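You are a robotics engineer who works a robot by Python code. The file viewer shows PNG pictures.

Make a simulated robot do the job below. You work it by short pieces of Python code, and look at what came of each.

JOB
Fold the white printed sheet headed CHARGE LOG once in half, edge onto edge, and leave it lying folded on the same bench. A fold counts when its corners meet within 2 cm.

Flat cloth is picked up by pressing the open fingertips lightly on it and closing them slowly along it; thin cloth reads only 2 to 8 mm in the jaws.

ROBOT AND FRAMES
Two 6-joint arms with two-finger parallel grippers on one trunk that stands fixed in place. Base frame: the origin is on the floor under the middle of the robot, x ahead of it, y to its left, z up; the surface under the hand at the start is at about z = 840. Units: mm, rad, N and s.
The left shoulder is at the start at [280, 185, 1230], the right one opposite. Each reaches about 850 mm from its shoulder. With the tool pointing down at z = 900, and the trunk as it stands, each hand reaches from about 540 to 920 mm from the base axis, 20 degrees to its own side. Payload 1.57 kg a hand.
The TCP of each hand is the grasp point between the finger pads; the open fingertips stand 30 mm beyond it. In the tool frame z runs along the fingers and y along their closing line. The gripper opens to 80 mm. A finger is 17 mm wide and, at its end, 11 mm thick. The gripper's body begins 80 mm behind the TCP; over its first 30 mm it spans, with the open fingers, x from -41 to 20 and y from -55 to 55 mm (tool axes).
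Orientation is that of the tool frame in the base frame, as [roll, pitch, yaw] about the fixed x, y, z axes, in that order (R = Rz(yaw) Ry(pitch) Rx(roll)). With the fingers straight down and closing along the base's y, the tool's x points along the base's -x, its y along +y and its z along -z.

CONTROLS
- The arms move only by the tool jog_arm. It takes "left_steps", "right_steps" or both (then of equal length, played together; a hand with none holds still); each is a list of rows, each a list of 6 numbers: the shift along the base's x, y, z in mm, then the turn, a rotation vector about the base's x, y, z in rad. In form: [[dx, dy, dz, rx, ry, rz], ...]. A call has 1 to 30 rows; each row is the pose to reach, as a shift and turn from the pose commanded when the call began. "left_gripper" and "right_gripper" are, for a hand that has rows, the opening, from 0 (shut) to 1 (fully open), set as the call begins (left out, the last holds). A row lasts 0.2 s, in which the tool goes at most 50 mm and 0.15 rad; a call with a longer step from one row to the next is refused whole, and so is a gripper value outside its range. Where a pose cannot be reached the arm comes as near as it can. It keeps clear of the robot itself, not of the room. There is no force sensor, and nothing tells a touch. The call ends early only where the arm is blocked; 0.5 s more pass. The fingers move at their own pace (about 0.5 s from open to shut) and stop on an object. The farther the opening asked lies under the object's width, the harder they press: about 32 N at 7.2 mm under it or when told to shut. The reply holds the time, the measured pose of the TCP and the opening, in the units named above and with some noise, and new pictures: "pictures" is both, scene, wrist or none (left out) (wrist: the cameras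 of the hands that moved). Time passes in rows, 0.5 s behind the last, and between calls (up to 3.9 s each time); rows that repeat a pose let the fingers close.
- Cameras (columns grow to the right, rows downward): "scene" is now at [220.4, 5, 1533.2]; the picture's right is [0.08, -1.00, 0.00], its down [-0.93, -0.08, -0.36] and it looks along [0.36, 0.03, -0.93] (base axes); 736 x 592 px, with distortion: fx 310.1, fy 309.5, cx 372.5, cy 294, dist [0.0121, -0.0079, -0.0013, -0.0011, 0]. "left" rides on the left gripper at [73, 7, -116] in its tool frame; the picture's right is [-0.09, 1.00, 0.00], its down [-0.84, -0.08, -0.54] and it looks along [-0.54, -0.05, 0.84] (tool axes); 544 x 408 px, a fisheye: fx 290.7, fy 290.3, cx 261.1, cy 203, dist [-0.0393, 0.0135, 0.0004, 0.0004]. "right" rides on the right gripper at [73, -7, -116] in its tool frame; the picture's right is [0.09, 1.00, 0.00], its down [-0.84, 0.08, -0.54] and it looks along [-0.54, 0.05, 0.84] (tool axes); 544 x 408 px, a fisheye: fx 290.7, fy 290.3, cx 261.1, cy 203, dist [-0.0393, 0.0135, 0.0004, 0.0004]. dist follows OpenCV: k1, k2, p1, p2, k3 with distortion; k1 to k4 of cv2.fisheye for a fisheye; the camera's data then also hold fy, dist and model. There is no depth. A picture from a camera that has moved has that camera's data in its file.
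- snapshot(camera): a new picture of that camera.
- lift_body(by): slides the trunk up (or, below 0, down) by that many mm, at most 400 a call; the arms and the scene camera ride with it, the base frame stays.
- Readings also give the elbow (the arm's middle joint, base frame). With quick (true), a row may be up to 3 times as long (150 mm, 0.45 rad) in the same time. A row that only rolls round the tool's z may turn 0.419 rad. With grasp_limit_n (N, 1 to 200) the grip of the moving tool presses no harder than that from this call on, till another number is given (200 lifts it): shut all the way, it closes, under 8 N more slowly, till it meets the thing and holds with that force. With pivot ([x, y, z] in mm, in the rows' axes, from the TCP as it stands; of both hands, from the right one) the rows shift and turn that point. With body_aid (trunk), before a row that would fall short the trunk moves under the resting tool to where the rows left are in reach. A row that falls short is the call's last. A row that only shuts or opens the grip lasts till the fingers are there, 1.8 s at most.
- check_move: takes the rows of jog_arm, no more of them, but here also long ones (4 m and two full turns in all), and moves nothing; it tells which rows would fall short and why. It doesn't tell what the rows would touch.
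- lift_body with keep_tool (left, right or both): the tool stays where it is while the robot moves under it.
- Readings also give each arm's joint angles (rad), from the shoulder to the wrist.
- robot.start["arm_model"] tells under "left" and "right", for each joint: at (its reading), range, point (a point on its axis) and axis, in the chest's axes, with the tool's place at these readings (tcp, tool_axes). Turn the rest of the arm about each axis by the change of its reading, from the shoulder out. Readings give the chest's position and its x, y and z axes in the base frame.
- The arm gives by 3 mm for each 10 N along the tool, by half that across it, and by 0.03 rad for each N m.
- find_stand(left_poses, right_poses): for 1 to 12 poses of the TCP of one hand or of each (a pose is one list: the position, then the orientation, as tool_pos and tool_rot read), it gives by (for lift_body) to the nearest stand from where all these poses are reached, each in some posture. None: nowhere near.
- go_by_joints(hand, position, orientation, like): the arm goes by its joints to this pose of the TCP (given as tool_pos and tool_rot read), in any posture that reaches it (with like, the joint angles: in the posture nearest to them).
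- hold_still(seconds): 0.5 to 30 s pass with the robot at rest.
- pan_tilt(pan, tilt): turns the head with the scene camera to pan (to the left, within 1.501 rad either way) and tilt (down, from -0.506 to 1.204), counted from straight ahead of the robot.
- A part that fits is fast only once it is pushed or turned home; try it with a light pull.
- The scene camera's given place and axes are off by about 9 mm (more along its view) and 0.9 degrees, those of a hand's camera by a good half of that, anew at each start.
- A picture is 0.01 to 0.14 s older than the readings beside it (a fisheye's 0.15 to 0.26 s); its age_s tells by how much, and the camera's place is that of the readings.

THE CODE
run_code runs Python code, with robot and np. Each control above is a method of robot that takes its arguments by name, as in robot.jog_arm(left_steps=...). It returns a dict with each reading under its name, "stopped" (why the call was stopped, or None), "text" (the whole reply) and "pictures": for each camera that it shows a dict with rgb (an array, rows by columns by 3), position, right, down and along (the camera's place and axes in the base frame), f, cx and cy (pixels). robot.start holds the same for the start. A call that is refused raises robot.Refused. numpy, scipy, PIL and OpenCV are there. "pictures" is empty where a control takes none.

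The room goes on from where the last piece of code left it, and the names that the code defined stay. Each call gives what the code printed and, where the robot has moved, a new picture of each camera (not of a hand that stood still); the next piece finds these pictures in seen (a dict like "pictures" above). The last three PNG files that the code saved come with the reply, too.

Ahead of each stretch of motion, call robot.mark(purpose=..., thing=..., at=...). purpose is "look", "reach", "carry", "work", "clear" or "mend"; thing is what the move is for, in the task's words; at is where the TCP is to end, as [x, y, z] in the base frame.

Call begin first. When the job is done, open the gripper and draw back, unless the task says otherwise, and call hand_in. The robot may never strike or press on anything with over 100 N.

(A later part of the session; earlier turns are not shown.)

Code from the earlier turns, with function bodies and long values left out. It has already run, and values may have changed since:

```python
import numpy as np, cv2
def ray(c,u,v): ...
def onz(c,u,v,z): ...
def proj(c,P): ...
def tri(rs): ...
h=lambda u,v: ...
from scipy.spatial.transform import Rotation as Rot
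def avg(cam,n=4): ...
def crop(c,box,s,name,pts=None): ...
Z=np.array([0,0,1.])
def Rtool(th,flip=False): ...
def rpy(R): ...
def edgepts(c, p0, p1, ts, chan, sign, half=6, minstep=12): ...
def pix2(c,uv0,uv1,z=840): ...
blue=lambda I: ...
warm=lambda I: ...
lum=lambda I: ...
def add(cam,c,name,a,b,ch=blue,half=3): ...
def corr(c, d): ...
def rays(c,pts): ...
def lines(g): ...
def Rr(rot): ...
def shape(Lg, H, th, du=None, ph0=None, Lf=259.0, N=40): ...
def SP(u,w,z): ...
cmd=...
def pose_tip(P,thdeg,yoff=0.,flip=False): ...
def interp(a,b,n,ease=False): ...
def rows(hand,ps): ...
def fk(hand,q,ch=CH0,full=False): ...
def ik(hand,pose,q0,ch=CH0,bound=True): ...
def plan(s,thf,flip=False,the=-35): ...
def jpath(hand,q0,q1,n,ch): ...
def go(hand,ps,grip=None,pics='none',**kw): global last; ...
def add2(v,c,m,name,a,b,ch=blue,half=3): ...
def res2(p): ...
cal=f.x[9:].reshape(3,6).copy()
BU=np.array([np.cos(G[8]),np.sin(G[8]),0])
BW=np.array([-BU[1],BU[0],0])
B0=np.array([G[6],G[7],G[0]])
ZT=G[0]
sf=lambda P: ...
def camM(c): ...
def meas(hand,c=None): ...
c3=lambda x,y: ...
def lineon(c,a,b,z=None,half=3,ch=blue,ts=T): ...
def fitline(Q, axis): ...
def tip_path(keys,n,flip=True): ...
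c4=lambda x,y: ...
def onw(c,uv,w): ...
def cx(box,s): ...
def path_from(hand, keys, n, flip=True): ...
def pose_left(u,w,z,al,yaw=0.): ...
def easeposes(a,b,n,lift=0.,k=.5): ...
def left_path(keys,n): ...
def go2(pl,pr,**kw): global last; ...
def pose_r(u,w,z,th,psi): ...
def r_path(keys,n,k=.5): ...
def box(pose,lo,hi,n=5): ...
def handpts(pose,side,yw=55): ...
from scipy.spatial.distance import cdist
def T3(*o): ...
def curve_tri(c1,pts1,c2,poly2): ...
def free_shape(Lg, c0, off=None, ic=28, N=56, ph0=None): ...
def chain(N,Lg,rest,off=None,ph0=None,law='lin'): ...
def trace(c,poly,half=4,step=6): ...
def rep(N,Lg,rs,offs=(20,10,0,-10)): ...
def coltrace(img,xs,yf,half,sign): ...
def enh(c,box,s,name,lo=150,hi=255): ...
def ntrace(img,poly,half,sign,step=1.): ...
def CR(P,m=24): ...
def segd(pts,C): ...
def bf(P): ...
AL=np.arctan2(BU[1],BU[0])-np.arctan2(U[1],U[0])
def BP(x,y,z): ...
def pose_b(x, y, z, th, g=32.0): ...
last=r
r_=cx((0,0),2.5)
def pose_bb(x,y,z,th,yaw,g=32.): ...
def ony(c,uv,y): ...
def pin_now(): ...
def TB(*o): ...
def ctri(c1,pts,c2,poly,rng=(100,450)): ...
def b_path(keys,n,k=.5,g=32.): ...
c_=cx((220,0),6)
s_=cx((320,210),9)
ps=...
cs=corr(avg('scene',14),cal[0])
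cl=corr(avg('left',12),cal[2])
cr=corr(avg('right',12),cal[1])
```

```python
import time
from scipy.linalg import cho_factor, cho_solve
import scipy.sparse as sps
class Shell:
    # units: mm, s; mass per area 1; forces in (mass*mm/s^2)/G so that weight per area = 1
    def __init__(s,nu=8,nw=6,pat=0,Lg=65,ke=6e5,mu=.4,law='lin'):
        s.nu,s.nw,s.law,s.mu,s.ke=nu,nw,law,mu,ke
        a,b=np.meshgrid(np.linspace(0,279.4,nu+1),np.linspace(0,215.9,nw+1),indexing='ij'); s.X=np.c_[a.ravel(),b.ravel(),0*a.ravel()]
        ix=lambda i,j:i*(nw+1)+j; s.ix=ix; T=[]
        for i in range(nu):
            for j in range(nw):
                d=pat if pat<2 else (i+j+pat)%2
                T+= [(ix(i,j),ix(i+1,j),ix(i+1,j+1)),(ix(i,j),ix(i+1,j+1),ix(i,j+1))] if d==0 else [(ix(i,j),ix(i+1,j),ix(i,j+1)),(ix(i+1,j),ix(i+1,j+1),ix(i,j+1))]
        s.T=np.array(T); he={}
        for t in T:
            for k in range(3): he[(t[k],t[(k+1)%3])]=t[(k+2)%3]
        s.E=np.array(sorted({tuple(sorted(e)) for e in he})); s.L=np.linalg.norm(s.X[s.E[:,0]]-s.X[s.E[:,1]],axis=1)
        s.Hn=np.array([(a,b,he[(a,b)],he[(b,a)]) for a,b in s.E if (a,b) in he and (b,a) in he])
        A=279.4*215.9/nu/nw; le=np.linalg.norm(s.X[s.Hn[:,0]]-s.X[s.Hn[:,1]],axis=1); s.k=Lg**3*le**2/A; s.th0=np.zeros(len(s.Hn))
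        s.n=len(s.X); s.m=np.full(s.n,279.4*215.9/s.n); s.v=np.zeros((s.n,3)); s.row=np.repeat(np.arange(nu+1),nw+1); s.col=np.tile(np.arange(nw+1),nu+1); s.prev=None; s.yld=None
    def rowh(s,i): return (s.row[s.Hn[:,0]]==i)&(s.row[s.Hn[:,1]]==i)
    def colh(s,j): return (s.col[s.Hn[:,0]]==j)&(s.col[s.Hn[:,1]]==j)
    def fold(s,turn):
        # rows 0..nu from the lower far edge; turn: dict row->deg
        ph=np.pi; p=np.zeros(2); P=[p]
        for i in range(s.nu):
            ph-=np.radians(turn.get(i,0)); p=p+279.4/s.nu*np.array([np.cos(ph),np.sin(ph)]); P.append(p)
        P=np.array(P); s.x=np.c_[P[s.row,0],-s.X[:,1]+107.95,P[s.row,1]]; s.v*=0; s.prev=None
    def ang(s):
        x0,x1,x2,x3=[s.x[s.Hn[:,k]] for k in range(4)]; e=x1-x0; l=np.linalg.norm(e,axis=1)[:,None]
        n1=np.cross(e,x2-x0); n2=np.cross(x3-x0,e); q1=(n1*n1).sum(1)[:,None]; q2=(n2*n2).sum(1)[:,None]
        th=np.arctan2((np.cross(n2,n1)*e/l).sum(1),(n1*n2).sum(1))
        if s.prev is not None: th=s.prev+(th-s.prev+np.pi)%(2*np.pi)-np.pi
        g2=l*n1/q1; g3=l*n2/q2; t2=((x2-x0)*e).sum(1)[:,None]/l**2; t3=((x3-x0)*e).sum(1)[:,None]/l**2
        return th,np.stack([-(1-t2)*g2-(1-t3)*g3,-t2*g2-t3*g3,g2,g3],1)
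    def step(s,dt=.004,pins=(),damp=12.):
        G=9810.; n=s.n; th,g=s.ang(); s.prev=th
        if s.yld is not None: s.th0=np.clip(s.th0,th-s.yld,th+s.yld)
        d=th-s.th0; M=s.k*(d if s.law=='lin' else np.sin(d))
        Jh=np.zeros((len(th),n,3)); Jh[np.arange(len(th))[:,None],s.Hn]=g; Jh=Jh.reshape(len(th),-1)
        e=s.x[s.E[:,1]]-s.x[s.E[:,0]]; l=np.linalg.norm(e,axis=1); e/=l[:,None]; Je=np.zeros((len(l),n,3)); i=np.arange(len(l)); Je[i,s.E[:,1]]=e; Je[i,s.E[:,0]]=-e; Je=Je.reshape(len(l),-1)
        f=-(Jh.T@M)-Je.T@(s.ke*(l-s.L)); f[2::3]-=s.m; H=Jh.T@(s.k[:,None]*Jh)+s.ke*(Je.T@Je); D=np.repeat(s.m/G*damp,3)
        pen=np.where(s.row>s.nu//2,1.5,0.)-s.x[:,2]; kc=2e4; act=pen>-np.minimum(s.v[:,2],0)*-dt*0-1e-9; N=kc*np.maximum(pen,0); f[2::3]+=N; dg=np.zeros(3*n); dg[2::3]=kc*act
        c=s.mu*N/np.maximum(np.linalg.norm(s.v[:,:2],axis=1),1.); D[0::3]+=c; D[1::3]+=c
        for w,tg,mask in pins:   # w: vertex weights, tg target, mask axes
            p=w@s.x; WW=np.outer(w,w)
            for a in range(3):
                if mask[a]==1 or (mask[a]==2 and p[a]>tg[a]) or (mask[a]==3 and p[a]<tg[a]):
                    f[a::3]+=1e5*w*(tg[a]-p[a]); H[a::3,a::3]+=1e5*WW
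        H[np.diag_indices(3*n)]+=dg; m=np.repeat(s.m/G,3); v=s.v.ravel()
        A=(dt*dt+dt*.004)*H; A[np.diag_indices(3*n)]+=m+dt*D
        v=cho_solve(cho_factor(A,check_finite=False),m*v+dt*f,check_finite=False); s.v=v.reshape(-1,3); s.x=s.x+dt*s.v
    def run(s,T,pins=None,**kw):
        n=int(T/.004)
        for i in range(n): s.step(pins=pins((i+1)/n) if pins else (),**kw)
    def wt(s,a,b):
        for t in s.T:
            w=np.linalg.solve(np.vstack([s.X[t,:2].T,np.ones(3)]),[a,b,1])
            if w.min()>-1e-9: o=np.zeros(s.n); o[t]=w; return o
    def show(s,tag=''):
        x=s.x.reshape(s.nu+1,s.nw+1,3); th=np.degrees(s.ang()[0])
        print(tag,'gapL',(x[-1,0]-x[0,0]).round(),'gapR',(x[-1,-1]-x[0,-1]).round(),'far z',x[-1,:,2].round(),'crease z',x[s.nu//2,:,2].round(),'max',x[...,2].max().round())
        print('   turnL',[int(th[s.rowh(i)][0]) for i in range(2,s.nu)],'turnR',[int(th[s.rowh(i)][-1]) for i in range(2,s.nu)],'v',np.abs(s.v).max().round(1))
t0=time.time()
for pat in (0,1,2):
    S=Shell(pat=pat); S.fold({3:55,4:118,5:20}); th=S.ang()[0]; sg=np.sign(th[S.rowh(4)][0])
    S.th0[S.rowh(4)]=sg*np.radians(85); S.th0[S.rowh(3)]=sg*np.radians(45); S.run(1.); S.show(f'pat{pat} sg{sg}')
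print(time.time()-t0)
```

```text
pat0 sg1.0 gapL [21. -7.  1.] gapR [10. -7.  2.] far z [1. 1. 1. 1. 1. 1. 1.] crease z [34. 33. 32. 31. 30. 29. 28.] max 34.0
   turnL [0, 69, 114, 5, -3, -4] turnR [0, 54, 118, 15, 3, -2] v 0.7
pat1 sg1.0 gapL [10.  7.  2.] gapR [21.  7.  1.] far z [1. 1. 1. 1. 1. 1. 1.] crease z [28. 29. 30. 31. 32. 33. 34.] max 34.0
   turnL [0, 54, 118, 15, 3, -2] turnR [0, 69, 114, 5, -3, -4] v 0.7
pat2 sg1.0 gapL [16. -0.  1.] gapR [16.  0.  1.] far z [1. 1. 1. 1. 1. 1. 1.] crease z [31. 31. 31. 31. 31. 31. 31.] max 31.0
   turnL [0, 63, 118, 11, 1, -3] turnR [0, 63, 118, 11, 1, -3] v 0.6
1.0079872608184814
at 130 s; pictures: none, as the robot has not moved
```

```python
def mk(pat=1,cre=85,bot=45,top=0,**kw):
    S=Shell(pat=pat,**kw); n=S.nu//2; S.fold({n-1:55,n:118,n+1:20})
    S.th0[S.rowh(n)]=np.radians(cre); S.th0[S.rowh(n-1)]=np.radians(bot); S.th0[S.rowh(n+1)]=np.radians(top); return S
def cornerpin(S,T=1.):
    w=S.wt(279.4-12,10); p0=w@S.x; p1=p0+[-6,0,0]; p1[2]=1.5; w2=S.wt(279.4-18,10); p2=w2@S.x
    def pins(t):
        t=min(1,t*1.5); return [(w,p0+(p1-p0)*t+[0,5*t,0],(1,1,2)),(w2,[0,0,p0[2]+(p1[2]-p0[2])*t+1],(0,0,2))]
    S.run(T,pins)
def eidx(S,a,b): return np.where((S.E==sorted((a,b))).all(1))[0][0]
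for pat in (0,1):
    print('--- pat',pat)
    S=mk(pat); S.th0[S.colh(3)&(S.row[S.Hn[:,0]]>=4)]=-np.radians(45); S.run(1.2); S.show('valley set'); cornerpin(S); S.show('  pinned')
    for nm,ed in [('far edge short',[((8,2),(8,3),-1.5),((8,3),(8,4),-1.5)]),('radial long',[((7,3),(8,3),2.)]),('row7 short',[((7,2),(7,3),-1.5),((7,3),(7,4),-1.5)])]:
        for sgn in (1,-1):
            S=mk(pat)
            for a,b,d in ed: S.L[eidx(S,S.ix(*a),S.ix(*b))]+=d
            S.x[:,2]+=sgn*np.clip(S.row-4,0,9)*np.abs(S.col-3)*1.5+np.clip(S.row-4,0,9)*(4.5 if sgn<0 else 0)
            S.run(1.2); S.show(f'{nm} {sgn}')
            if sgn>0: cornerpin(S); S.show('  pinned')
```

```text
--- pat 0
valley set gapL [23. -9.  1.] gapR [12. -7. 12.] far z [ 1.  1.  3.  1. 11. 12. 12.] crease z [35. 34. 32. 31. 30. 29. 28.] max 35.0
   turnL [1, 71, 112, 3, -2, -1] turnR [0, 54, 114, 14, 3, 0] v 0.5
  pinned gapL [17. -4.  1.] gapR [15. -2. 12.] far z [ 1.  1.  2.  1. 11. 12. 12.] crease z [32. 32. 31. 30. 30. 30. 30.] max 34.0
   turnL [0, 65, 121, 3, -3, -7] turnR [0, 59, 113, 13, 3, 0] v 0.9
far edge short 1 gapL [ 25. -11.   6.] gapR [12. -7.  5.] far z [6. 4. 1. 1. 1. 3. 5.] crease z [35. 34. 33. 32. 31. 30. 28.] max 35.0
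   turnL [0, 73, 113, 7, -4, -7] turnR [0, 55, 118, 13, 0, -6] v 0.5
  pinned gapL [19. -5.  1.] gapR [15. -3.  9.] far z [1. 1. 1. 1. 3. 6. 8.] crease z [33. 32. 32. 31. 31. 31. 30.] max 33.0
   turnL [0, 67, 120, 9, -5, -12] turnR [0, 60, 115, 12, 1, -5] v 0.5
far edge short -1 gapL [19. -8.  1.] gapR [10. -5.  1.] far z [1. 1. 4. 5. 3. 1. 1.] crease z [33. 32. 31. 31. 30. 29. 28.] max 33.0
   turnL [0, 66, 112, 5, 2, 0] turnR [0, 53, 121, 16, 3, 0] v 0.7
radial long 1 gapL [21. -7.  1.] gapR [11. -7.  2.] far z [1. 1. 4. 1. 1. 1. 2.] crease z [34. 33. 33. 32. 31. 29. 28.] max 34.0
   turnL [0, 72, 113, 4, -4, -10] turnR [0, 54, 119, 15, 1, -7] v 0.5
  pinned gapL [16. -2.  1.] gapR [13. -2.  2.] far z [1. 1. 4. 1. 1. 1. 2.] crease z [32. 31. 31. 31. 30. 30. 30.] max 32.0
   turnL [0, 64, 121, 7, -5, -10] turnR [0, 58, 118, 15, 1, -6] v 0.9
radial long -1 gapL [19. -6.  1.] gapR [ 9. -6.  1.] far z [1. 1. 1. 1. 3. 2. 1.] crease z [33. 32. 31. 31. 30. 29. 28.] max 33.0
   turnL [0, 67, 114, 5, -2, 6] turnR [0, 52, 117, 16, 5, 3] v 1.2
row7 short 1 gapL [19. -8.  1.] gapR [11. -5.  1.] far z [ 1.  1.  5.  1. 11.  4.  1.] crease z [33. 33. 32. 31. 30. 29. 28.] max 33.0
   turnL [0, 69, 112, 5, -1, -11] turnR [0, 54, 123, 16, 2, -9] v 0.6
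  pinned gapL [14. -3.  1.] gapR [13. -0.  1.] far z [ 1.  2.  5.  1. 12.  5.  1.] crease z [31. 31. 30. 30. 30. 30. 29.] max 31.0
   turnL [0, 60, 120, 9, -1, -10] turnR [0, 58, 121, 16, 3, -8] v 1.2
row7 short -1 gapL [18. -8.  1.] gapR [11. -4.  1.] far z [ 1.  2.  7. 16. 11.  1.  1.] crease z [33. 32. 32. 31. 30. 29. 28.] max 33.0
   turnL [0, 67, 113, 5, -1, -11] turnR [0, 54, 121, 17, 4, -8] v 0.5
--- pat 1
valley set gapL [12.  7. 12.] gapR [23.  9.  1.] far z [12. 12. 11.  1.  3.  1.  1.] crease z [28. 29. 30. 31. 32. 34. 35.] max 35.0
   turnL [0, 54, 114, 14, 3, 0] turnR [1, 71, 112, 3, -2, -1] v 0.5
  pinned gapL [ 6. 12.  0.] gapR [26. 13.  1.] far z [0. 1. 3. 1. 3. 1. 1.] crease z [25. 28. 30. 32. 34. 36. 37.] max 37.0
   turnL [0, 47, 122, 18, 2, -13] turnR [2, 73, 107, 1, -2, -1] v 0.3
far edge short 1 gapL [12.  7.  5.] gapR [25. 11.  6.] far z [5. 3. 1. 1. 1. 4. 6.] crease z [28. 30. 31. 32. 33. 34. 35.] max 35.0
   turnL [0, 55, 118, 13, 0, -6] turnR [0, 73, 113, 7, -4, -7] v 0.5
  pinned gapL [ 6. 13.  1.] gapR [29. 17. 11.] far z [ 1.  1.  1.  1.  3.  6. 11.] crease z [25. 27. 30. 32. 34. 36. 37.] max 37.0
   turnL [0, 45, 123, 16, 0, -12] turnR [2, 75, 107, 6, -4, -7] v 0.7
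far edge short -1 gapL [10.  5.  1.] gapR [19.  8.  1.] far z [1. 1. 3. 5. 4. 1. 1.] crease z [28. 29. 30. 31. 31. 32. 33.] max 33.0
   turnL [0, 53, 121, 16, 3, 0] turnR [0, 66, 112, 5, 2, 0] v 0.7
radial long 1 gapL [11.  7.  2.] gapR [21.  7.  1.] far z [2. 1. 1. 1. 4. 1. 1.] crease z [28. 29. 31. 32. 33. 33. 34.] max 34.0
   turnL [0, 54, 119, 15, 1, -7] turnR [0, 72, 113, 4, -4, -10] v 0.5
  pinned gapL [ 5. 12.  1.] gapR [25. 13.  1.] far z [1. 1. 1. 1. 3. 1. 1.] crease z [24. 27. 29. 31. 33. 35. 36.] max 36.0
   turnL [0, 44, 124, 18, 0, -15] turnR [1, 74, 109, 2, -4, -10] v 0.8
radial long -1 gapL [9. 6. 1.] gapR [19.  6.  1.] far z [1. 2. 3. 1. 1. 1. 1.] crease z [28. 29. 30. 31. 31. 32. 33.] max 33.0
   turnL [0, 52, 117, 16, 5, 3] turnR [0, 67, 114, 5, -2, 6] v 1.2
row7 short 1 gapL [11.  5.  1.] gapR [19.  8.  1.] far z [ 1.  4. 11.  1.  5.  1.  1.] crease z [28. 29. 30. 31. 32. 33. 33.] max 33.0
   turnL [0, 54, 123, 16, 2, -9] turnR [0, 69, 112, 5, -1, -11] v 0.6
  pinned gapL [ 5. 10.  1.] gapR [22. 13.  1.] far z [ 1.  2. 10.  1.  4.  1.  1.] crease z [24. 26. 29. 31. 32. 34. 35.] max 35.0
   turnL [0, 43, 127, 19, 2, -17] turnR [1, 71, 107, 5, -2, -12] v 0.7
row7 short -1 gapL [11.  4.  1.] gapR [18.  8.  1.] far z [ 1.  1. 11. 16.  7.  2.  1.] crease z [28. 29. 30. 31. 32. 32. 33.] max 33.0
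   turnL [0, 54, 121, 17, 4, -8] turnR [0, 67, 113, 5, -1, -11] v 0.5
at 130 s; pictures: none, as the robot has not moved
```

```python
import copy
S0=mk(1); S0.run(1.)
def clamp(S,dx,dy,dyaw,T=1.2):
    ws=[S.wt(279.4-4,4),S.wt(279.4-16,4),S.wt(279.4-4,20)]; wb=[S.wt(2,4),S.wt(12,4),S.wt(2,20)]
    p0=np.array([w@S.x for w in ws]); pb=np.array([w@S.x for w in wb]); c=S.x[0].copy()
    e=S.x[0]-S.x[S.ix(1,0)]; a=np.arctan2(e[1],e[0])+dyaw; Rz=Rot.from_rotvec([0,0,a]).as_matrix()
    p1=c+[dx,dy,1.5]+np.array([[-4,-4,0],[-16,-4,0],[-4,-20,0]])@Rz.T
    def pins(t):
        t=min(1,t*1.5); return [(w,a_+(b_-a_)*t,(1,1,1)) for w,a_,b_ in zip(ws,p0,p1)]+[(w,p,(1,1,0)) for w,p in zip(wb,pb)]
    S.run(T,pins)
for dx,dy,dyaw in [(9,0,0),(9,-6,0),(9,6,0),(9,0,.1),(9,0,-.1),(9,0,.2),(9,0,-.2)]:
    S=copy.deepcopy(S0)
    try:
        clamp(S,dx,dy,dyaw); S.show(f'{dx},{dy},{dyaw}'); x=S.x.reshape(9,7,3); print('   topL z',x[4:,0,2].round(),'topR z',x[4:,-1,2].round(),'spanR',np.linalg.norm(x[-1,-1,:2]-x[4,-1,:2]).round())
    except Exception as e: print(e)
```

```text
9,0,0 gapL [9. 0. 1.] gapR [11.  0.  1.] far z [1. 1. 1. 1. 1. 1. 1.] crease z [28. 28. 28. 28. 28. 28. 28.] max 29.0
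   turnL [0, 53, 125, 21, 2, -19] turnR [0, 53, 126, 14, 0, -3] v 0.2
   topL z [28. 28. 16.  2.  1.] topR z [28. 27. 16.  7.  1.] spanR 136.0
9,-6,0 gapL [ 9. -6.  1.] gapR [ 2. -6.  1.] far z [1. 1. 1. 2. 2. 1. 1.] crease z [29. 28. 27. 26. 25. 23. 22.] max 32.0
   turnL [0, 56, 123, 26, 7, -22] turnR [0, 42, 128, 27, 4, -1] v 0.0
   topL z [29. 31. 18.  2.  1.] topR z [22. 30. 21. 11.  1.] spanR 135.0
9,6,0 gapL [9. 6. 1.] gapR [20.  7.  1.] far z [1. 1. 1. 1. 1. 1. 1.] crease z [27. 28. 29. 31. 32. 32. 33.] max 33.0
   turnL [0, 51, 125, 17, 0, -17] turnR [0, 67, 118, 6, -4, -6] v 0.6
   topL z [27. 27. 15.  2.  1.] topR z [33. 25. 14.  6.  1.] spanR 136.0
9,0,0.1 gapL [10. -0.  1.] gapR [11. -0.  1.] far z [1. 1. 2. 2. 1. 1. 1.] crease z [29. 29. 29. 29. 29. 28. 28.] max 30.0
   turnL [0, 56, 123, 23, 5, -20] turnR [0, 54, 125, 13, 0, -2] v 0.6
   topL z [29. 29. 16.  1.  1.] topR z [28. 27. 17.  8.  1.] spanR 136.0
9,0,-0.1 gapL [8. 1. 1.] gapR [11.  1.  2.] far z [1. 1. 1. 1. 1. 1. 1.] crease z [27. 27. 27. 27. 28. 28. 28.] max 28.0
   turnL [0, 50, 127, 20, 1, -18] turnR [0, 53, 127, 15, -2, -6] v 1.4
   topL z [27. 28. 16.  2.  1.] topR z [28. 26. 15.  6.  1.] spanR 136.0
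9,0,0.2 gapL [11. -1.  1.] gapR [12. -1.  1.] far z [1. 2. 4. 2. 1. 1. 1.] crease z [31. 31. 30. 30. 30. 29. 29.] max 33.0
   turnL [0, 61, 116, 25, 14, -25] turnR [0, 57, 124, 12, 0, -2] v 1.3
   topL z [31. 32. 19.  1.  1.] topR z [29. 27. 17.  8.  1.] spanR 136.0
9,0,-0.2 gapL [7. 2. 1.] gapR [12.  2.  2.] far z [1. 1. 1. 1. 1. 1. 1.] crease z [26. 26. 27. 27. 28. 28. 29.] max 29.0
   turnL [0, 48, 128, 20, 0, -18] turnR [0, 54, 128, 15, -5, -9] v 1.5
   topL z [26. 27. 16.  3.  1.] topR z [29. 25. 13.  4.  1.] spanR 136.0
at 130 s; pictures: none, as the robot has not moved
```

```python
def setrow(S,i,vals): S.th0[np.where(S.rowh(i))[0]]=np.radians(vals)
for Lg in (65,80):
  for cre,bot,top in [([70]*6,[45]*6,[0]*6),([70]*6,[45,45,45,15,25,45],[0,0,0,30,15,0]),([55,55,55,140,100,55],[45]*6,[0]*6),([40,40,70,140,140,70],[45]*6,[0]*6),([60]*6,[30]*6,[0,0,30,60,60,0]),([20,20,60,170,170,80],[30]*6,[0]*6)]:
    S=mk(1,Lg=Lg,ke=2e6); setrow(S,4,cre); setrow(S,3,bot); setrow(S,5,top); S.run(1.4); S.show(f'{Lg} {cre} {bot} {top}\n  ')
```

```text
65 [70, 70, 70, 70, 70, 70] [45, 45, 45, 45, 45, 45] [0, 0, 0, 0, 0, 0]
   gapL [11. 10.  2.] gapR [27. 10.  1.] far z [1. 1. 1. 1. 1. 1. 1.] crease z [30. 31. 32. 34. 35. 36. 36.] max 36.0
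   turnL [0, 59, 108, 19, 5, -1] turnR [2, 78, 101, 7, -1, -3] v 0.5
65 [70, 70, 70, 70, 70, 70] [45, 45, 45, 15, 25, 45] [0, 0, 0, 30, 15, 0]
   gapL [5. 8. 2.] gapR [18.  8.  1.] far z [2. 1. 1. 1. 1. 1. 1.] crease z [27. 28. 29. 31. 32. 33. 34.] max 36.0
   turnL [0, 51, 110, 25, 8, 0] turnR [1, 65, 106, 19, 0, -3] v 0.5
65 [55, 55, 55, 140, 100, 55] [45, 45, 45, 45, 45, 45] [0, 0, 0, 0, 0, 0]
   gapL [12.  6.  2.] gapR [22.  6.  1.] far z [2. 1. 1. 1. 1. 1. 1.] crease z [30. 31. 32. 32. 33. 33. 34.] max 35.0
   turnL [0, 61, 108, 20, 4, -1] turnR [0, 71, 112, 6, -1, -4] v 0.6
65 [40, 40, 70, 140, 140, 70] [45, 45, 45, 45, 45, 45] [0, 0, 0, 0, 0, 0]
   gapL [16.  2.  6.] gapR [17.  2.  1.] far z [6. 3. 1. 1. 1. 1. 1.] crease z [32. 32. 32. 32. 32. 32. 32.] max 38.0
   turnL [0, 67, 103, 21, 2, -2] turnR [0, 65, 127, 1, -4, -5] v 0.8
65 [60, 60, 60, 60, 60, 60] [30, 30, 30, 30, 30, 30] [0, 0, 30, 60, 60, 0]
   gapL [-6. 10.  3.] gapR [10. 11.  1.] far z [3. 2. 1. 1. 1. 1. 1.] crease z [21. 24. 26. 28. 30. 31. 33.] max 43.0
   turnL [0, 38, 103, 39, 12, 0] turnR [1, 59, 93, 40, 0, -2] v 0.4
65 [20, 20, 60, 170, 170, 80] [30, 30, 30, 30, 30, 30] [0, 0, 0, 0, 0, 0]
   gapL [10.  0. 14.] gapR [9. 1. 1.] far z [14.  9.  4.  1.  1.  1.  1.] crease z [30. 29. 27. 26. 26. 26. 26.] max 43.0
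   turnL [0, 58, 102, 28, 4, -1] turnR [0, 47, 142, 0, -4, -5] v 0.2
80 [70, 70, 70, 70, 70, 70] [45, 45, 45, 45, 45, 45] [0, 0, 0, 0, 0, 0]
   gapL [12. 13.  2.] gapR [31. 13.  1.] far z [2. 1. 1. 1. 1. 1. 1.] crease z [31. 33. 36. 38. 40. 42. 44.] max 44.0
   turnL [0, 61, 102, 18, 8, 1] turnR [11, 73, 92, 8, 1, 0] v 0.2
80 [70, 70, 70, 70, 70, 70] [45, 45, 45, 15, 25, 45] [0, 0, 0, 30, 15, 0]
   gapL [ 6. 11.  4.] gapR [22. 12.  1.] far z [4. 3. 2. 1. 1. 1. 1.] crease z [28. 31. 34. 36. 38. 41. 43.] max 43.0
   turnL [0, 53, 102, 23, 10, 2] turnR [11, 62, 96, 18, 2, 0] v 0.1
80 [55, 55, 55, 140, 100, 55] [45, 45, 45, 45, 45, 45] [0, 0, 0, 0, 0, 0]
   gapL [14.  8.  3.] gapR [24.  8.  1.] far z [3. 3. 2. 2. 1. 1. 1.] crease z [31. 33. 34. 36. 37. 39. 40.] max 40.0
   turnL [0, 64, 101, 20, 7, 1] turnR [7, 69, 104, 7, 1, 0] v 0.2
80 [40, 40, 70, 140, 140, 70] [45, 45, 45, 45, 45, 45] [0, 0, 0, 0, 0, 0]
   gapL [17.  2.  9.] gapR [18.  2.  1.] far z [9. 7. 5. 3. 1. 1. 1.] crease z [32. 33. 33. 33. 34. 34. 35.] max 40.0
   turnL [0, 68, 98, 21, 6, 1] turnR [3, 62, 119, 4, 1, -1] v 0.5
80 [60, 60, 60, 60, 60, 60] [30, 30, 30, 30, 30, 30] [0, 0, 30, 60, 60, 0]
   gapL [-6. 13.  9.] gapR [12. 14.  1.] far z [9. 7. 4. 2. 1. 2. 1.] crease z [23. 26. 29. 31. 34. 36. 39.] max 48.0
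   turnL [0, 41, 96, 38, 14, 2] turnR [7, 57, 87, 39, 2, 0] v 0.2
80 [20, 20, 60, 170, 170, 80] [30, 30, 30, 30, 30, 30] [0, 0, 0, 0, 0, 0]
   gapL [ 9. -1. 30.] gapR [7. 1. 1.] far z [30. 25. 20. 15. 10.  5.  1.] crease z [30. 28. 27. 26. 24. 24. 23.] max 48.0
   turnL [0, 57, 93, 28, 9, 3] turnR [0, 42, 135, 3, 4, 0] v 0.1
at 130 s; pictures: none, as the robot has not moved
```

```python
for pat in (1,2):
  for Lg in (42,50,56,62):
    for init in ({3:55,4:118,5:20},{3:5,4:165,5:12},{3:5,4:95,5:95}):
        S=Shell(pat=pat,Lg=Lg,ke=1e6,law='sin'); S.fold(init); S.run(1.5); S.show(f'p{pat} Lg{Lg} {list(init.values())}')
```

```text
p1 Lg42 [55, 118, 20] gapL [-0.  0.  1.] gapR [-0.  0.  1.] far z [1. 1. 1. 1. 1. 1. 1.] crease z [-0. -0. -0. -0. -0. -0. -0.] max 1.0
   turnL [0, 0, 177, 2, 0, 0] turnR [0, 0, 177, 2, 0, 0] v 0.0
p1 Lg42 [5, 165, 12] gapL [-0.  0.  1.] gapR [-0.  0.  1.] far z [1. 1. 1. 1. 1. 1. 1.] crease z [-0. -0. -0. -0. -0. -0. -0.] max 1.0
   turnL [0, 0, 177, 2, 0, 0] turnR [0, 0, 177, 2, 0, 0] v 0.0
p1 Lg42 [5, 95, 95] gapL [-0.  0.  1.] gapR [-0.  0.  1.] far z [1. 1. 1. 1. 1. 1. 1.] crease z [-0. -0. -0. -0. -0. -0. -0.] max 1.0
   turnL [0, 0, 177, 2, 0, 0] turnR [0, 0, 177, 2, 0, 0] v 0.0
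p1 Lg50 [55, 118, 20] gapL [-0.  0.  1.] gapR [-0.  0.  1.] far z [1. 1. 1. 1. 1. 1. 1.] crease z [-0. -0. -0. -0. -0. -0. -0.] max 1.0
   turnL [0, 0, 177, 2, 0, 0] turnR [0, 0, 177, 2, 0, 0] v 0.0
p1 Lg50 [5, 165, 12] gapL [-0.  0.  1.] gapR [-0.  0.  1.] far z [1. 1. 1. 1. 1. 1. 1.] crease z [-0. -0. -0. -0. -0. -0. -0.] max 1.0
   turnL [0, 0, 177, 2, 0, 0] turnR [0, 0, 177, 2, 0, 0] v 0.0
p1 Lg50 [5, 95, 95] gapL [-0.  0.  1.] gapR [-0.  0.  1.] far z [1. 1. 1. 1. 1. 1. 1.] crease z [-0. -0. -0. -0. -0. -0. -0.] max 1.0
   turnL [0, 0, 177, 2, 0, 0] turnR [0, 0, 177, 2, 0, 0] v 0.0
p1 Lg56 [55, 118, 20] gapL [-0.  0.  1.] gapR [-0.  0.  1.] far z [1. 1. 1. 1. 1. 1. 1.] crease z [-0. -0. -0. -0. -0. -0. -0.] max 1.0
   turnL [0, 0, 177, 2, 0, 0] turnR [0, 0, 177, 2, 0, 0] v 0.0
p1 Lg56 [5, 165, 12] gapL [-0.  0.  1.] gapR [-0.  0.  1.] far z [1. 1. 1. 1. 1. 1. 1.] crease z [-0. -0. -0. -0. -0. -0. -0.] max 1.0
   turnL [0, 0, 177, 2, 0, 0] turnR [0, 0, 177, 2, 0, 0] v 0.0
p1 Lg56 [5, 95, 95] gapL [-48.  23.   6.] gapR [-2. 28.  1.] far z [5. 4. 2. 1. 1. 1. 1.] crease z [-0.  2.  6. 10. 14. 19. 25.] max 39.0
   turnL [0, 0, 82, 73, 26, 6] turnR [1, 27, 106, 32, 9, 0] v 2.0
p1 Lg62 [55, 118, 20] gapL [-0.  0.  1.] gapR [-0.  0.  1.] far z [1. 1. 1. 1. 1. 1. 1.] crease z [-0. -0. -0. -0. -0. -0. -0.] max 1.0
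   turnL [0, 0, 177, 2, 0, 0] turnR [0, 0, 177, 2, 0, 0] v 0.0
p1 Lg62 [5, 165, 12] gapL [-0.  0.  1.] gapR [-0.  0.  1.] far z [1. 1. 1. 1. 1. 1. 1.] crease z [-0. -0. -0. -0. -0. -0. -0.] max 1.0
   turnL [0, 0, 177, 2, 0, 0] turnR [0, 0, 177, 2, 0, 0] v 0.0
p1 Lg62 [5, 95, 95] gapL [-159.   21.   86.] gapR [-78.  38.  84.] far z [86. 89. 90. 91. 89. 87. 84.] crease z [-0. -0. -0. -0.  1.  3.  6.] max 91.0
   turnL [0, 0, 6, 41, 45, 20] turnR [0, 4, 36, 55, 22, 4] v 366.1
p2 Lg42 [55, 118, 20] gapL [-0. -0.  1.] gapR [-0.  0.  1.] far z [1. 1. 1. 1. 1. 1. 1.] crease z [-0. -0. -0. -0. -0. -0. -0.] max 1.0
   turnL [0, 0, 177, 2, 0, 0] turnR [0, 0, 177, 2, 0, 0] v 0.0
p2 Lg42 [5, 165, 12] gapL [-0. -0.  1.] gapR [-0.  0.  1.] far z [1. 1. 1. 1. 1. 1. 1.] crease z [-0. -0. -0. -0. -0. -0. -0.] max 1.0
   turnL [0, 0, 177, 2, 0, 0] turnR [0, 0, 177, 2, 0, 0] v 0.0
p2 Lg42 [5, 95, 95] gapL [-0. -0.  1.] gapR [-0.  0.  1.] far z [1. 1. 1. 1. 1. 1. 1.] crease z [-0. -0. -0. -0. -0. -0. -0.] max 1.0
   turnL [0, 0, 177, 2, 0, 0] turnR [0, 0, 177, 2, 0, 0] v 0.0
p2 Lg50 [55, 118, 20] gapL [-0. -0.  1.] gapR [-0.  0.  1.] far z [1. 1. 1. 1. 1. 1. 1.] crease z [-0. -0. -0. -0. -0. -0. -0.] max 1.0
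   turnL [0, 0, 177, 2, 0, 0] turnR [0, 0, 177, 2, 0, 0] v 0.0
p2 Lg50 [5, 165, 12] gapL [-0. -0.  1.] gapR [-0.  0.  1.] far z [1. 1. 1. 1. 1. 1. 1.] crease z [-0. -0. -0. -0. -0. -0. -0.] max 1.0
   turnL [0, 0, 177, 2, 0, 0] turnR [0, 0, 177, 2, 0, 0] v 0.0
p2 Lg50 [5, 95, 95] gapL [-0. -0.  1.] gapR [-0.  0.  1.] far z [1. 1. 1. 1. 1. 1. 1.] crease z [-0. -0. -0. -0. -0. -0. -0.] max 1.0
   turnL [0, 0, 177, 2, 0, 0] turnR [0, 0, 177, 2, 0, 0] v 0.0
p2 Lg56 [55, 118, 20] gapL [-0. -0.  1.] gapR [-0.  0.  1.] far z [1. 1. 1. 1. 1. 1. 1.] crease z [-0. -0. -0. -0. -0. -0. -0.] max 1.0
   turnL [0, 0, 177, 2, 0, 0] turnR [0, 0, 177, 2, 0, 0] v 0.0
p2 Lg56 [5, 165, 12] gapL [-0. -0.  1.] gapR [-0.  0.  1.] far z [1. 1. 1. 1. 1. 1. 1.] crease z [-0. -0. -0. -0. -0. -0. -0.] max 1.0
   turnL [0, 0, 177, 2, 0, 0] turnR [0, 0, 177, 2, 0, 0] v 0.0
p2 Lg56 [5, 95, 95] gapL [-0. -0.  1.] gapR [-0.  0.  1.] far z [1. 1. 1. 1. 1. 1. 1.] crease z [-0. -0. -0. -0. -0. -0. -0.] max 1.0
   turnL [0, 0, 177, 2, 0, 0] turnR [0, 0, 177, 2, 0, 0] v 0.0
p2 Lg62 [55, 118, 20] gapL [-0. -0.  1.] gapR [-0.  0.  1.] far z [1. 1. 1. 1. 1. 1. 1.] crease z [-0. -0. -0. -0. -0. -0. -0.] max 1.0
   turnL [0, 0, 177, 2, 0, 0] turnR [0, 0, 177, 2, 0, 0] v 0.0
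p2 Lg62 [5, 165, 12] gapL [-0. -0.  1.] gapR [-0.  0.  1.] far z [1. 1. 1. 1. 1. 1. 1.] crease z [-0. -0. -0. -0. -0. -0. -0.] max 1.0
   turnL [0, 0, 177, 2, 0, 0] turnR [0, 0, 177, 2, 0, 0] v 0.0
p2 Lg62 [5, 95, 95] gapL [-0. -0.  1.] gapR [-0.  0.  1.] far z [1. 1. 1. 1. 1. 1. 1.] crease z [-0. -0. -0. -0. -0. -0. -0.] max 1.0
   turnL [0, 0, 177, 2, 0, 0] turnR [0, 0, 177, 2, 0, 0] v 0.0
at 130 s; pictures: none, as the robot has not moved
```

```python
def prof(S):
    x=S.x.reshape(S.nu+1,S.nw+1,3); n=S.nu//2
    print('   topL z',x[n:,0,2].round(),'mid',x[n:,S.nw//2,2].round(),'topR z',x[n:,-1,2].round(),'span',np.linalg.norm(x[-1,0,:2]-x[n,0,:2]).round(),np.linalg.norm(x[-1,-1,:2]-x[n,-1,:2]).round())
def strain(S,ed,T=.6):
    L0=S.L.copy(); idx=[eidx(S,S.ix(*a),S.ix(*b)) for a,b,d in ed]; d=np.array([e[2] for e in ed])
    for i in range(150): S.L[idx]=L0[idx]+d*(i+1)/150; S.step()
    S.run(T)
def star(S,i,j,d):
    v=S.ix(i,j); return [((S.row[a],S.col[a]),(S.row[b],S.col[b]),d) for a,b in S.E if v in (a,b)]
base=mk(1,cre=80,bot=40,ke=3e6); base.run(.8); base.show('base')
for nm,ed in [('star5 -1',star(base,5,3,-1.)),('star4 -1',star(base,4,3,-1.)),('star4 +1',star(base,4,3,1.)),('star6 +1',star(base,6,3,1.)),('col 4-5 -3',[((4,3),(5,3),-3.)]),('col 4-5 +3',[((4,3),(5,3),3.)]),('crease edge -3',[((4,3),(4,4),-3.)]),('crease edge +3',[((4,3),(4,4),3.)]),('row5 edge -3',[((5,3),(5,4),-3.)])]:
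    S=copy.deepcopy(base); strain(S,ed); S.show(nm); prof(S)
```

```text
base gapL [8. 8. 2.] gapR [20.  8.  1.] far z [1. 1. 1. 1. 1. 1. 1.] crease z [27. 28. 29. 31. 32. 33. 34.] max 34.0
   turnL [0, 50, 117, 18, 5, -1] turnR [1, 67, 113, 8, -1, -3] v 0.7
star5 -1 gapL [-2. 11. 16.] gapR [14. 13.  2.] far z [16.  8.  2.  1.  1.  1.  2.] crease z [25. 25. 25. 26. 28. 30. 33.] max 45.0
   turnL [0, 45, 99, 32, 13, -2] turnR [0, 58, 104, 28, 0, -5] v 0.8
   topL z [25. 45. 43. 29. 16.] mid [26. 31. 17.  8.  1.] topR z [33. 37. 24. 12.  2.] span 128.0 133.0
star4 -1 gapL [8. 8. 1.] gapR [19.  8.  1.] far z [1. 1. 2. 1. 1. 1. 1.] crease z [27. 29. 30. 31. 34. 36. 39.] max 39.0
   turnL [1, 48, 123, 16, 3, -2] turnR [5, 60, 110, 8, 0, -3] v 0.4
   topL z [27. 28. 21. 11.  1.] mid [31. 37. 26. 13.  1.] topR z [39. 31. 20.  9.  1.] span 136.0 134.0
star4 +1 gapL [5. 9. 4.] gapR [21. 10.  1.] far z [4. 1. 1. 1. 1. 1. 1.] crease z [28. 29. 30. 33. 33. 33. 34.] max 40.0
   turnL [0, 53, 104, 27, 8, -1] turnR [1, 70, 104, 19, -1, -5] v 1.0
   topL z [28. 40. 32. 17.  4.] mid [33. 31. 20. 10.  1.] topR z [34. 34. 21. 10.  1.] span 131.0 134.0
star6 +1 gapL [7. 8. 1.] gapR [21.  9.  1.] far z [1. 1. 1. 4. 1. 1. 1.] crease z [27. 28. 30. 31. 32. 33. 34.] max 34.0
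   turnL [0, 50, 116, 20, 4, -2] turnR [1, 68, 112, 4, 2, -4] v 0.4
   topL z [27. 32. 23. 11.  1.] mid [31. 32. 31. 13.  4.] topR z [34. 28. 18.  8.  1.] span 135.0 136.0
col 4-5 -3 gapL [ 3. 10.  4.] gapR [18. 10.  1.] far z [4. 2. 1. 1. 1. 1. 1.] crease z [26. 27. 29. 30. 30. 32. 34.] max 38.0
   turnL [0, 47, 108, 28, 7, -3] turnR [0, 64, 106, 20, -1, -4] v 0.8
   topL z [26. 37. 30. 16.  4.] mid [30. 31. 20. 10.  1.] topR z [34. 34. 22. 10.  1.] span 132.0 134.0
col 4-5 +3 gapL [6. 8. 2.] gapR [20.  9.  1.] far z [2. 1. 1. 2. 1. 1. 1.] crease z [27. 28. 29. 30. 32. 33. 34.] max 36.0
   turnL [0, 51, 112, 25, 3, 0] turnR [1, 67, 108, 10, 0, -2] v 0.7
   topL z [27. 35. 26. 13.  2.] mid [30. 36. 25. 13.  2.] topR z [34. 29. 19.  9.  1.] span 133.0 135.0
crease edge -3 gapL [8. 8. 1.] gapR [17.  8.  1.] far z [1. 1. 2. 2. 1. 1. 1.] crease z [26. 28. 30. 32. 32. 36. 39.] max 40.0
   turnL [0, 47, 123, 16, 3, -2] turnR [4, 58, 109, 10, 1, -3] v 0.7
   topL z [26. 27. 21. 11.  1.] mid [32. 40. 28. 15.  2.] topR z [39. 32. 20.  9.  1.] span 136.0 134.0
crease edge +3 gapL [ 1. 11. 10.] gapR [20. 13.  2.] far z [10.  4.  1.  1.  1.  1.  1.] crease z [26. 27. 29. 30. 34. 34. 34.] max 44.0
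   turnL [0, 49, 99, 29, 13, 0] turnR [2, 69, 101, 24, -1, -5] v 1.0
   topL z [26. 44. 40. 25. 10.] mid [30. 32. 21. 10.  1.] topR z [34. 36. 23. 11.  1.] span 128.0 133.0
row5 edge -3 gapL [ 2. 10. 10.] gapR [16. 11.  4.] far z [10.  4.  1.  1.  1.  2.  4.] crease z [26. 27. 27. 28. 29. 31. 33.] max 43.0
   turnL [0, 49, 101, 34, 7, -6] turnR [0, 61, 101, 32, -1, -7] v 0.7
   topL z [26. 43. 35. 21. 10.] mid [28. 31. 25.  7.  1.] topR z [33. 40. 27. 14.  4.] span 130.0 132.0
at 130 s; pictures: none, as the robot has not moved
```

```python
I=cl['rgb'].astype(float)
e1=ntrace(I[...,2],[c_(365,679),c_(600,621),c_(820,574)],2.5,-1,step=2); P1=np.array([bf(onz(cl,*p,ZT)) for p in e1]); k1=np.polyfit(P1[:,0],P1[:,1],1)
e2=ntrace(I[...,2],[c_(313,530),c_(338,605),c_(361,676)],2.5,-1,step=1); P2=np.array([bf(onz(cl,*p,ZT)) for p in e2]); k2=np.polyfit(P2[:,1],P2[:,0],1)
print('yaw side',np.arctan(k1[0]),'yaw far',-np.arctan(k2[0]))
yaw=np.arctan(k1[0]); Cb=np.array([168.5,329.5]); ex=np.array([np.cos(yaw),np.sin(yaw)]); ey=np.array([-ex[1],ex[0]])
print('D',Cb-215.9*ey)
for nm,p in [('A',(139.3,112.7)),('f1',(144.3,141.1)),('f2',(148,172.8)),('f3',(153.1,205.4)),('f4',(159,236.9)),('f5',(163.7,258.4)),('B',(181.3,315.1)),('crR',(8.5,133.6))]:
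    d=np.array(p)-Cb; print(nm,round(d@ex,1),round(d@ey+108,1))
print(AL, 'camera',bf(cr['position']))
```

```text
yaw side -0.1430642564956463 yaw far -0.1438827855040649
D [137.72 115.81]
A 2.0 -110.7
f1 2.9 -81.9
f2 2.1 -50.0
f3 2.5 -17.0
f4 3.8 15.0
f5 5.4 36.9
B 14.7 95.6
crR -130.4 -108.7
0.11163615118082504 camera [139.12 169.29 226.18]
at 130 s; pictures: none, as the robot has not moved
```

```python
for Lg in (65,80):
  for pat in (1,2):
    base=mk(pat,cre=70,bot=50,Lg=Lg,ke=2e6); base.run(.8); base.show(f'Lg{Lg} pat{pat} base')
    for j in (3,4):
        S=copy.deepcopy(base); w=np.zeros(S.n); w[S.ix(8,j)]=1; w[S.ix(0,j)]=-1; p0=w@S.x
        S.run(1.5,lambda t:[(w,p0+(np.array([3,-1,1.5])-p0)*min(1,2*t),(1,1,1))]); S.show(f' hook {j}'); prof(S)
enh(cs,(345,222,410,262),19,'s.png',110,255); enh(cr,(200,0,290,160),6,'r.png',120,240)
```

```text
Lg65 pat1 base gapL [15.  9.  2.] gapR [30. 10.  1.] far z [1. 1. 1. 1. 1. 1. 1.] crease z [31. 32. 33. 34. 35. 36. 36.] max 36.0
   turnL [0, 65, 106, 17, 4, -2] turnR [2, 82, 99, 6, -2, -4] v 0.6
 hook 3 gapL [ 5. -1.  4.] gapR [ 3. -1.  1.] far z [4. 3. 2. 1. 1. 1. 1.] crease z [29. 29. 28. 28. 28. 28. 27.] max 41.0
   turnL [0, 56, 104, 26, 16, 6] turnR [0, 52, 108, 30, 14, 3] v 0.0
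   topL z [29. 41. 36. 22.  4.] mid [28. 40. 35. 20.  1.] topR z [27. 39. 33. 17.  1.] span 129.0 130.0
 hook 4 gapL [ 5. -1.  2.] gapR [ 3. -1.  1.] far z [2. 2. 2. 1. 1. 1. 1.] crease z [28. 28. 28. 28. 28. 28. 28.] max 40.0
   turnL [0, 55, 107, 26, 15, 6] turnR [0, 53, 106, 30, 15, 3] v 0.0
   topL z [28. 39. 34. 20.  2.] mid [28. 40. 35. 20.  1.] topR z [28. 40. 34. 19.  1.] span 130.0 129.0
Lg65 pat2 base gapL [22. -0.  1.] gapR [22.  0.  1.] far z [1. 1. 1. 1. 1. 1. 1.] crease z [34. 34. 34. 34. 34. 34. 34.] max 34.0
   turnL [0, 76, 104, 13, 2, -3] turnR [0, 76, 104, 13, 2, -3] v 0.4
 hook 3 gapL [ 4. -1.  2.] gapR [ 2. -1.  2.] far z [1. 2. 2. 1. 2. 2. 1.] crease z [28. 28. 28. 28. 28. 28. 28.] max 40.0
   turnL [0, 55, 106, 26, 15, 4] turnR [0, 52, 106, 27, 15, 4] v 0.0
   topL z [28. 39. 35. 19.  1.] mid [28. 40. 34. 20.  1.] topR z [28. 40. 35. 20.  1.] span 129.0 128.0
 hook 4 gapL [ 5. -1.  1.] gapR [ 2. -1.  2.] far z [1. 2. 2. 1. 1. 1. 1.] crease z [28. 28. 28. 28. 28. 28. 28.] max 41.0
   turnL [0, 54, 108, 25, 13, 3] turnR [0, 54, 104, 27, 17, 4] v 0.0
   topL z [28. 38. 32. 18.  1.] mid [28. 40. 34. 20.  1.] topR z [28. 41. 37. 20.  1.] span 131.0 127.0
Lg80 pat1 base gapL [16. 12.  2.] gapR [34. 12.  1.] far z [2. 1. 1. 1. 1. 1. 1.] crease z [32. 34. 36. 38. 40. 42. 43.] max 43.0
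   turnL [0, 67, 99, 16, 6, 1] turnR [11, 78, 90, 7, 1, -1] v 0.4
 hook 3 gapL [ 8. -1.  8.] gapR [ 4. -1.  1.] far z [8. 6. 4. 1. 2. 2. 1.] crease z [30. 30. 30. 30. 30. 29. 29.] max 43.0
   turnL [0, 61, 99, 24, 17, 8] turnR [0, 57, 102, 29, 16, 5] v 0.1
   topL z [30. 43. 40. 27.  8.] mid [30. 42. 38. 23.  1.] topR z [29. 41. 35. 19.  1.] span 129.0 128.0
 hook 4 gapL [10. -2. 11.] gapR [ 4. -1.  1.] far z [11. 10.  7.  4.  1.  1.  1.] crease z [31. 30. 30. 30. 30. 29. 29.] max 42.0
   turnL [0, 61, 99, 23, 15, 7] turnR [0, 57, 101, 29, 17, 6] v 0.0
   topL z [31. 42. 40. 28. 11.] mid [30. 42. 39. 24.  4.] topR z [29. 42. 36. 20.  1.] span 131.0 127.0
Lg80 pat2 base gapL [23.  0.  1.] gapR [23. -0.  1.] far z [1. 1. 1. 1. 1. 1. 1.] crease z [37. 37. 37. 37. 37. 37. 37.] max 37.0
   turnL [3, 76, 98, 13, 5, 0] turnR [3, 76, 98, 13, 5, 0] v 0.5
 hook 3 gapL [ 5. -1.  2.] gapR [ 5. -1.  4.] far z [2. 2. 2. 1. 3. 4. 4.] crease z [30. 30. 30. 30. 30. 30. 29.] max 42.0
   turnL [0, 59, 100, 24, 16, 6] turnR [0, 57, 100, 25, 17, 7] v 0.0
   topL z [30. 41. 37. 22.  2.] mid [30. 42. 38. 23.  1.] topR z [29. 42. 39. 24.  4.] span 128.0 128.0
 hook 4 gapL [ 8. -1.  5.] gapR [ 3. -1.  2.] far z [5. 5. 5. 3. 1. 2. 2.] crease z [30. 30. 30. 30. 30. 30. 30.] max 42.0
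   turnL [0, 59, 101, 23, 15, 5] turnR [0, 58, 99, 26, 19, 7] v 0.0
   topL z [30. 40. 37. 22.  5.] mid [30. 42. 38. 23.  3.] topR z [30. 42. 39. 22.  2.] span 130.0 126.0
at 130 s; pictures: s.png, r.png
```

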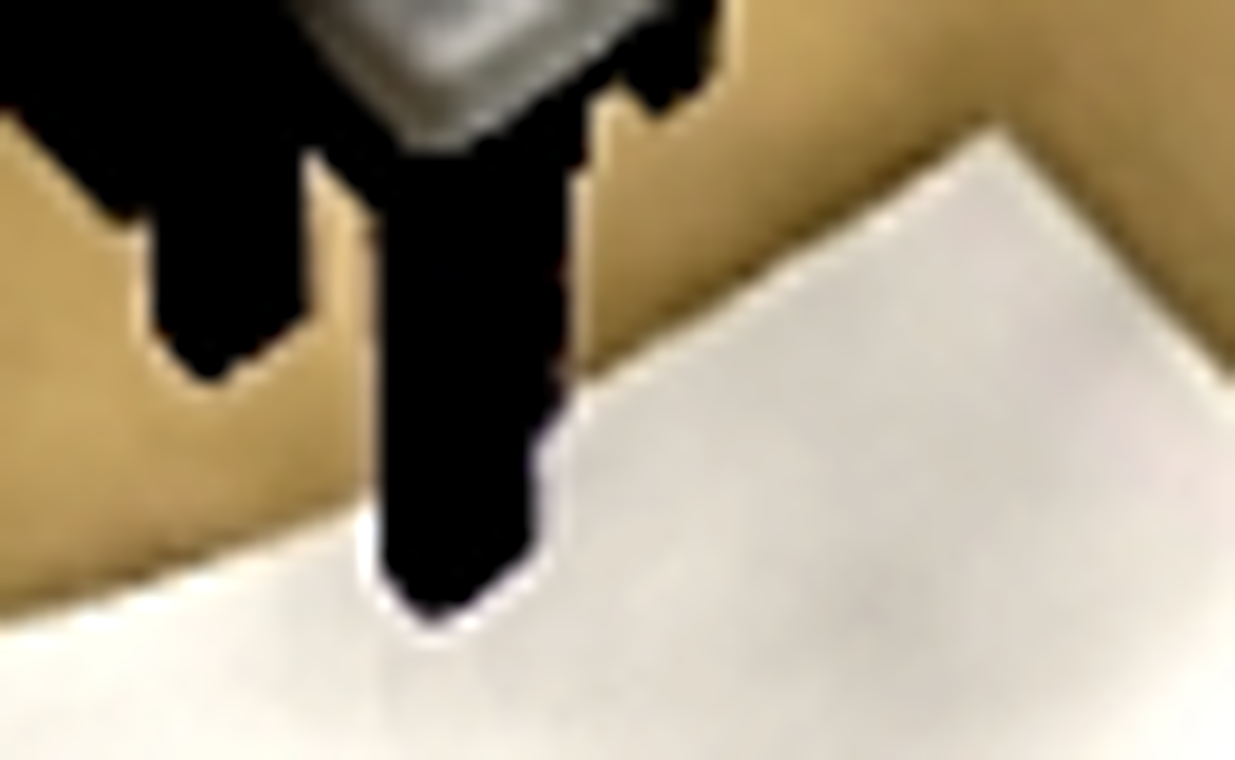

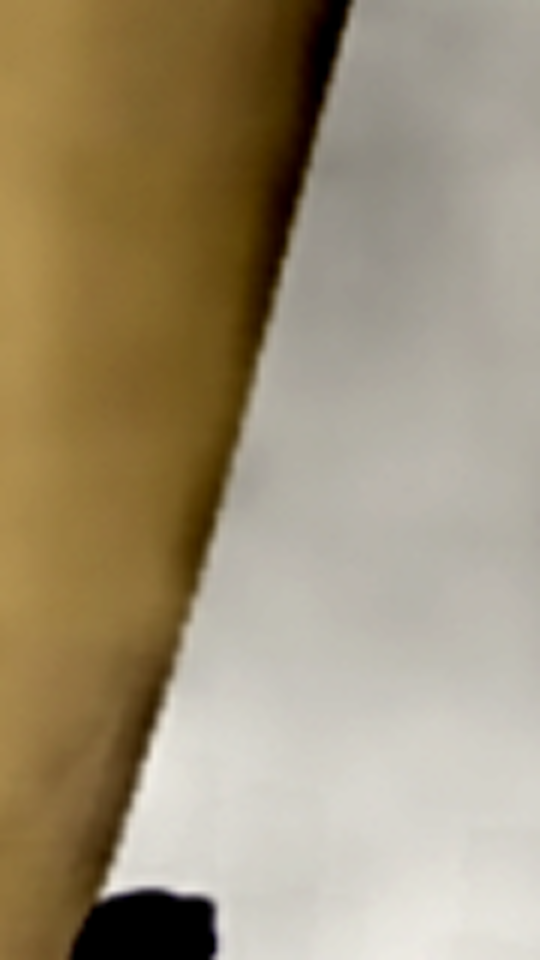

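```python
yaw=-.1435; ex=np.array([np.cos(yaw),np.sin(yaw)]); ey=np.array([-ex[1],ex[0]]); Om=Cb-107.95*ey
def MP(a,b,z=0.):   # present sheet frame: origin middle of the lower far edge
    p=Om+a*ex+b*ey; return np.r_[B0[:2],ZT]+BU*p[0]+BW*p[1]+Z*z
def mf(P):
    d=bf(P); return np.array([(d[:2]-Om)@ex,(d[:2]-Om)@ey,d[2]])
PS=np.degrees(AL+yaw)
u1,w1,_=sf(MP(-6,0)); p,R=cmd['right']; u0,w0,z0=sf(p+R@[0,0,30.])
ps=r_path([(u0,w0,z0,0,np.degrees(AL)),((u0+2*u1)/3,(w0+2*w1)/3,62,0,-55),(u1,w1,30,0,PS-90)],14,.3)+[pose_r(u1,w1,z,0,PS-90) for z in (19,11,6,4)]
print(u0,w0,u1,w1,min(cdist(handpts(cmd['left'],'left'),handpts(p,'right')).min() for p in ps))
robot.mark(purpose='mend',thing='dent in the head edge of the CHARGE LOG sheet',at=[float(x) for x in ps[-1][0]])
print(robot.check_move(right_steps=rows('right',ps))['text'])
go('right',ps,grip=1.0)
def look(lb=(220,0,440,160),n=6):
    global cr,cl,cs
    robot.snapshot(camera='right')
    cr=corr(avg('right',n),cal[1]); cl=corr(avg('left',n),cal[2]); cs=corr(avg('scene',n),cal[0])
    crop(cr,(0,0,544,408),2.5,'r.png'); crop(cl,lb,6,'l.png'); enh(cs,(320,210,460,310),9,'s.png',100,255)
    p=np.array(last['right_tool_pos']); print('tip',mf(p+Rr(last['right_tool_rot'])@[0,0,30.]).round(1))
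look()
```

```text
-91.84005833977139 12.039264806888045 -72.71240616800485 -0.3895892308422387 117.9212217002614
every row is in reach
stopped None t 134.0 pos [606.6  56.9 874.9] err [-0.47 -0.88  0.01] roterr [ 2.47 -0.66 -1.11] open 79.3 q [-0.64  1.13  0.    1.81  0.01  0.2  -0.01]
tip [-6.8 -0.4  4. ]
at 134 s; pictures: scene, right, r.png, l.png, s.png
```

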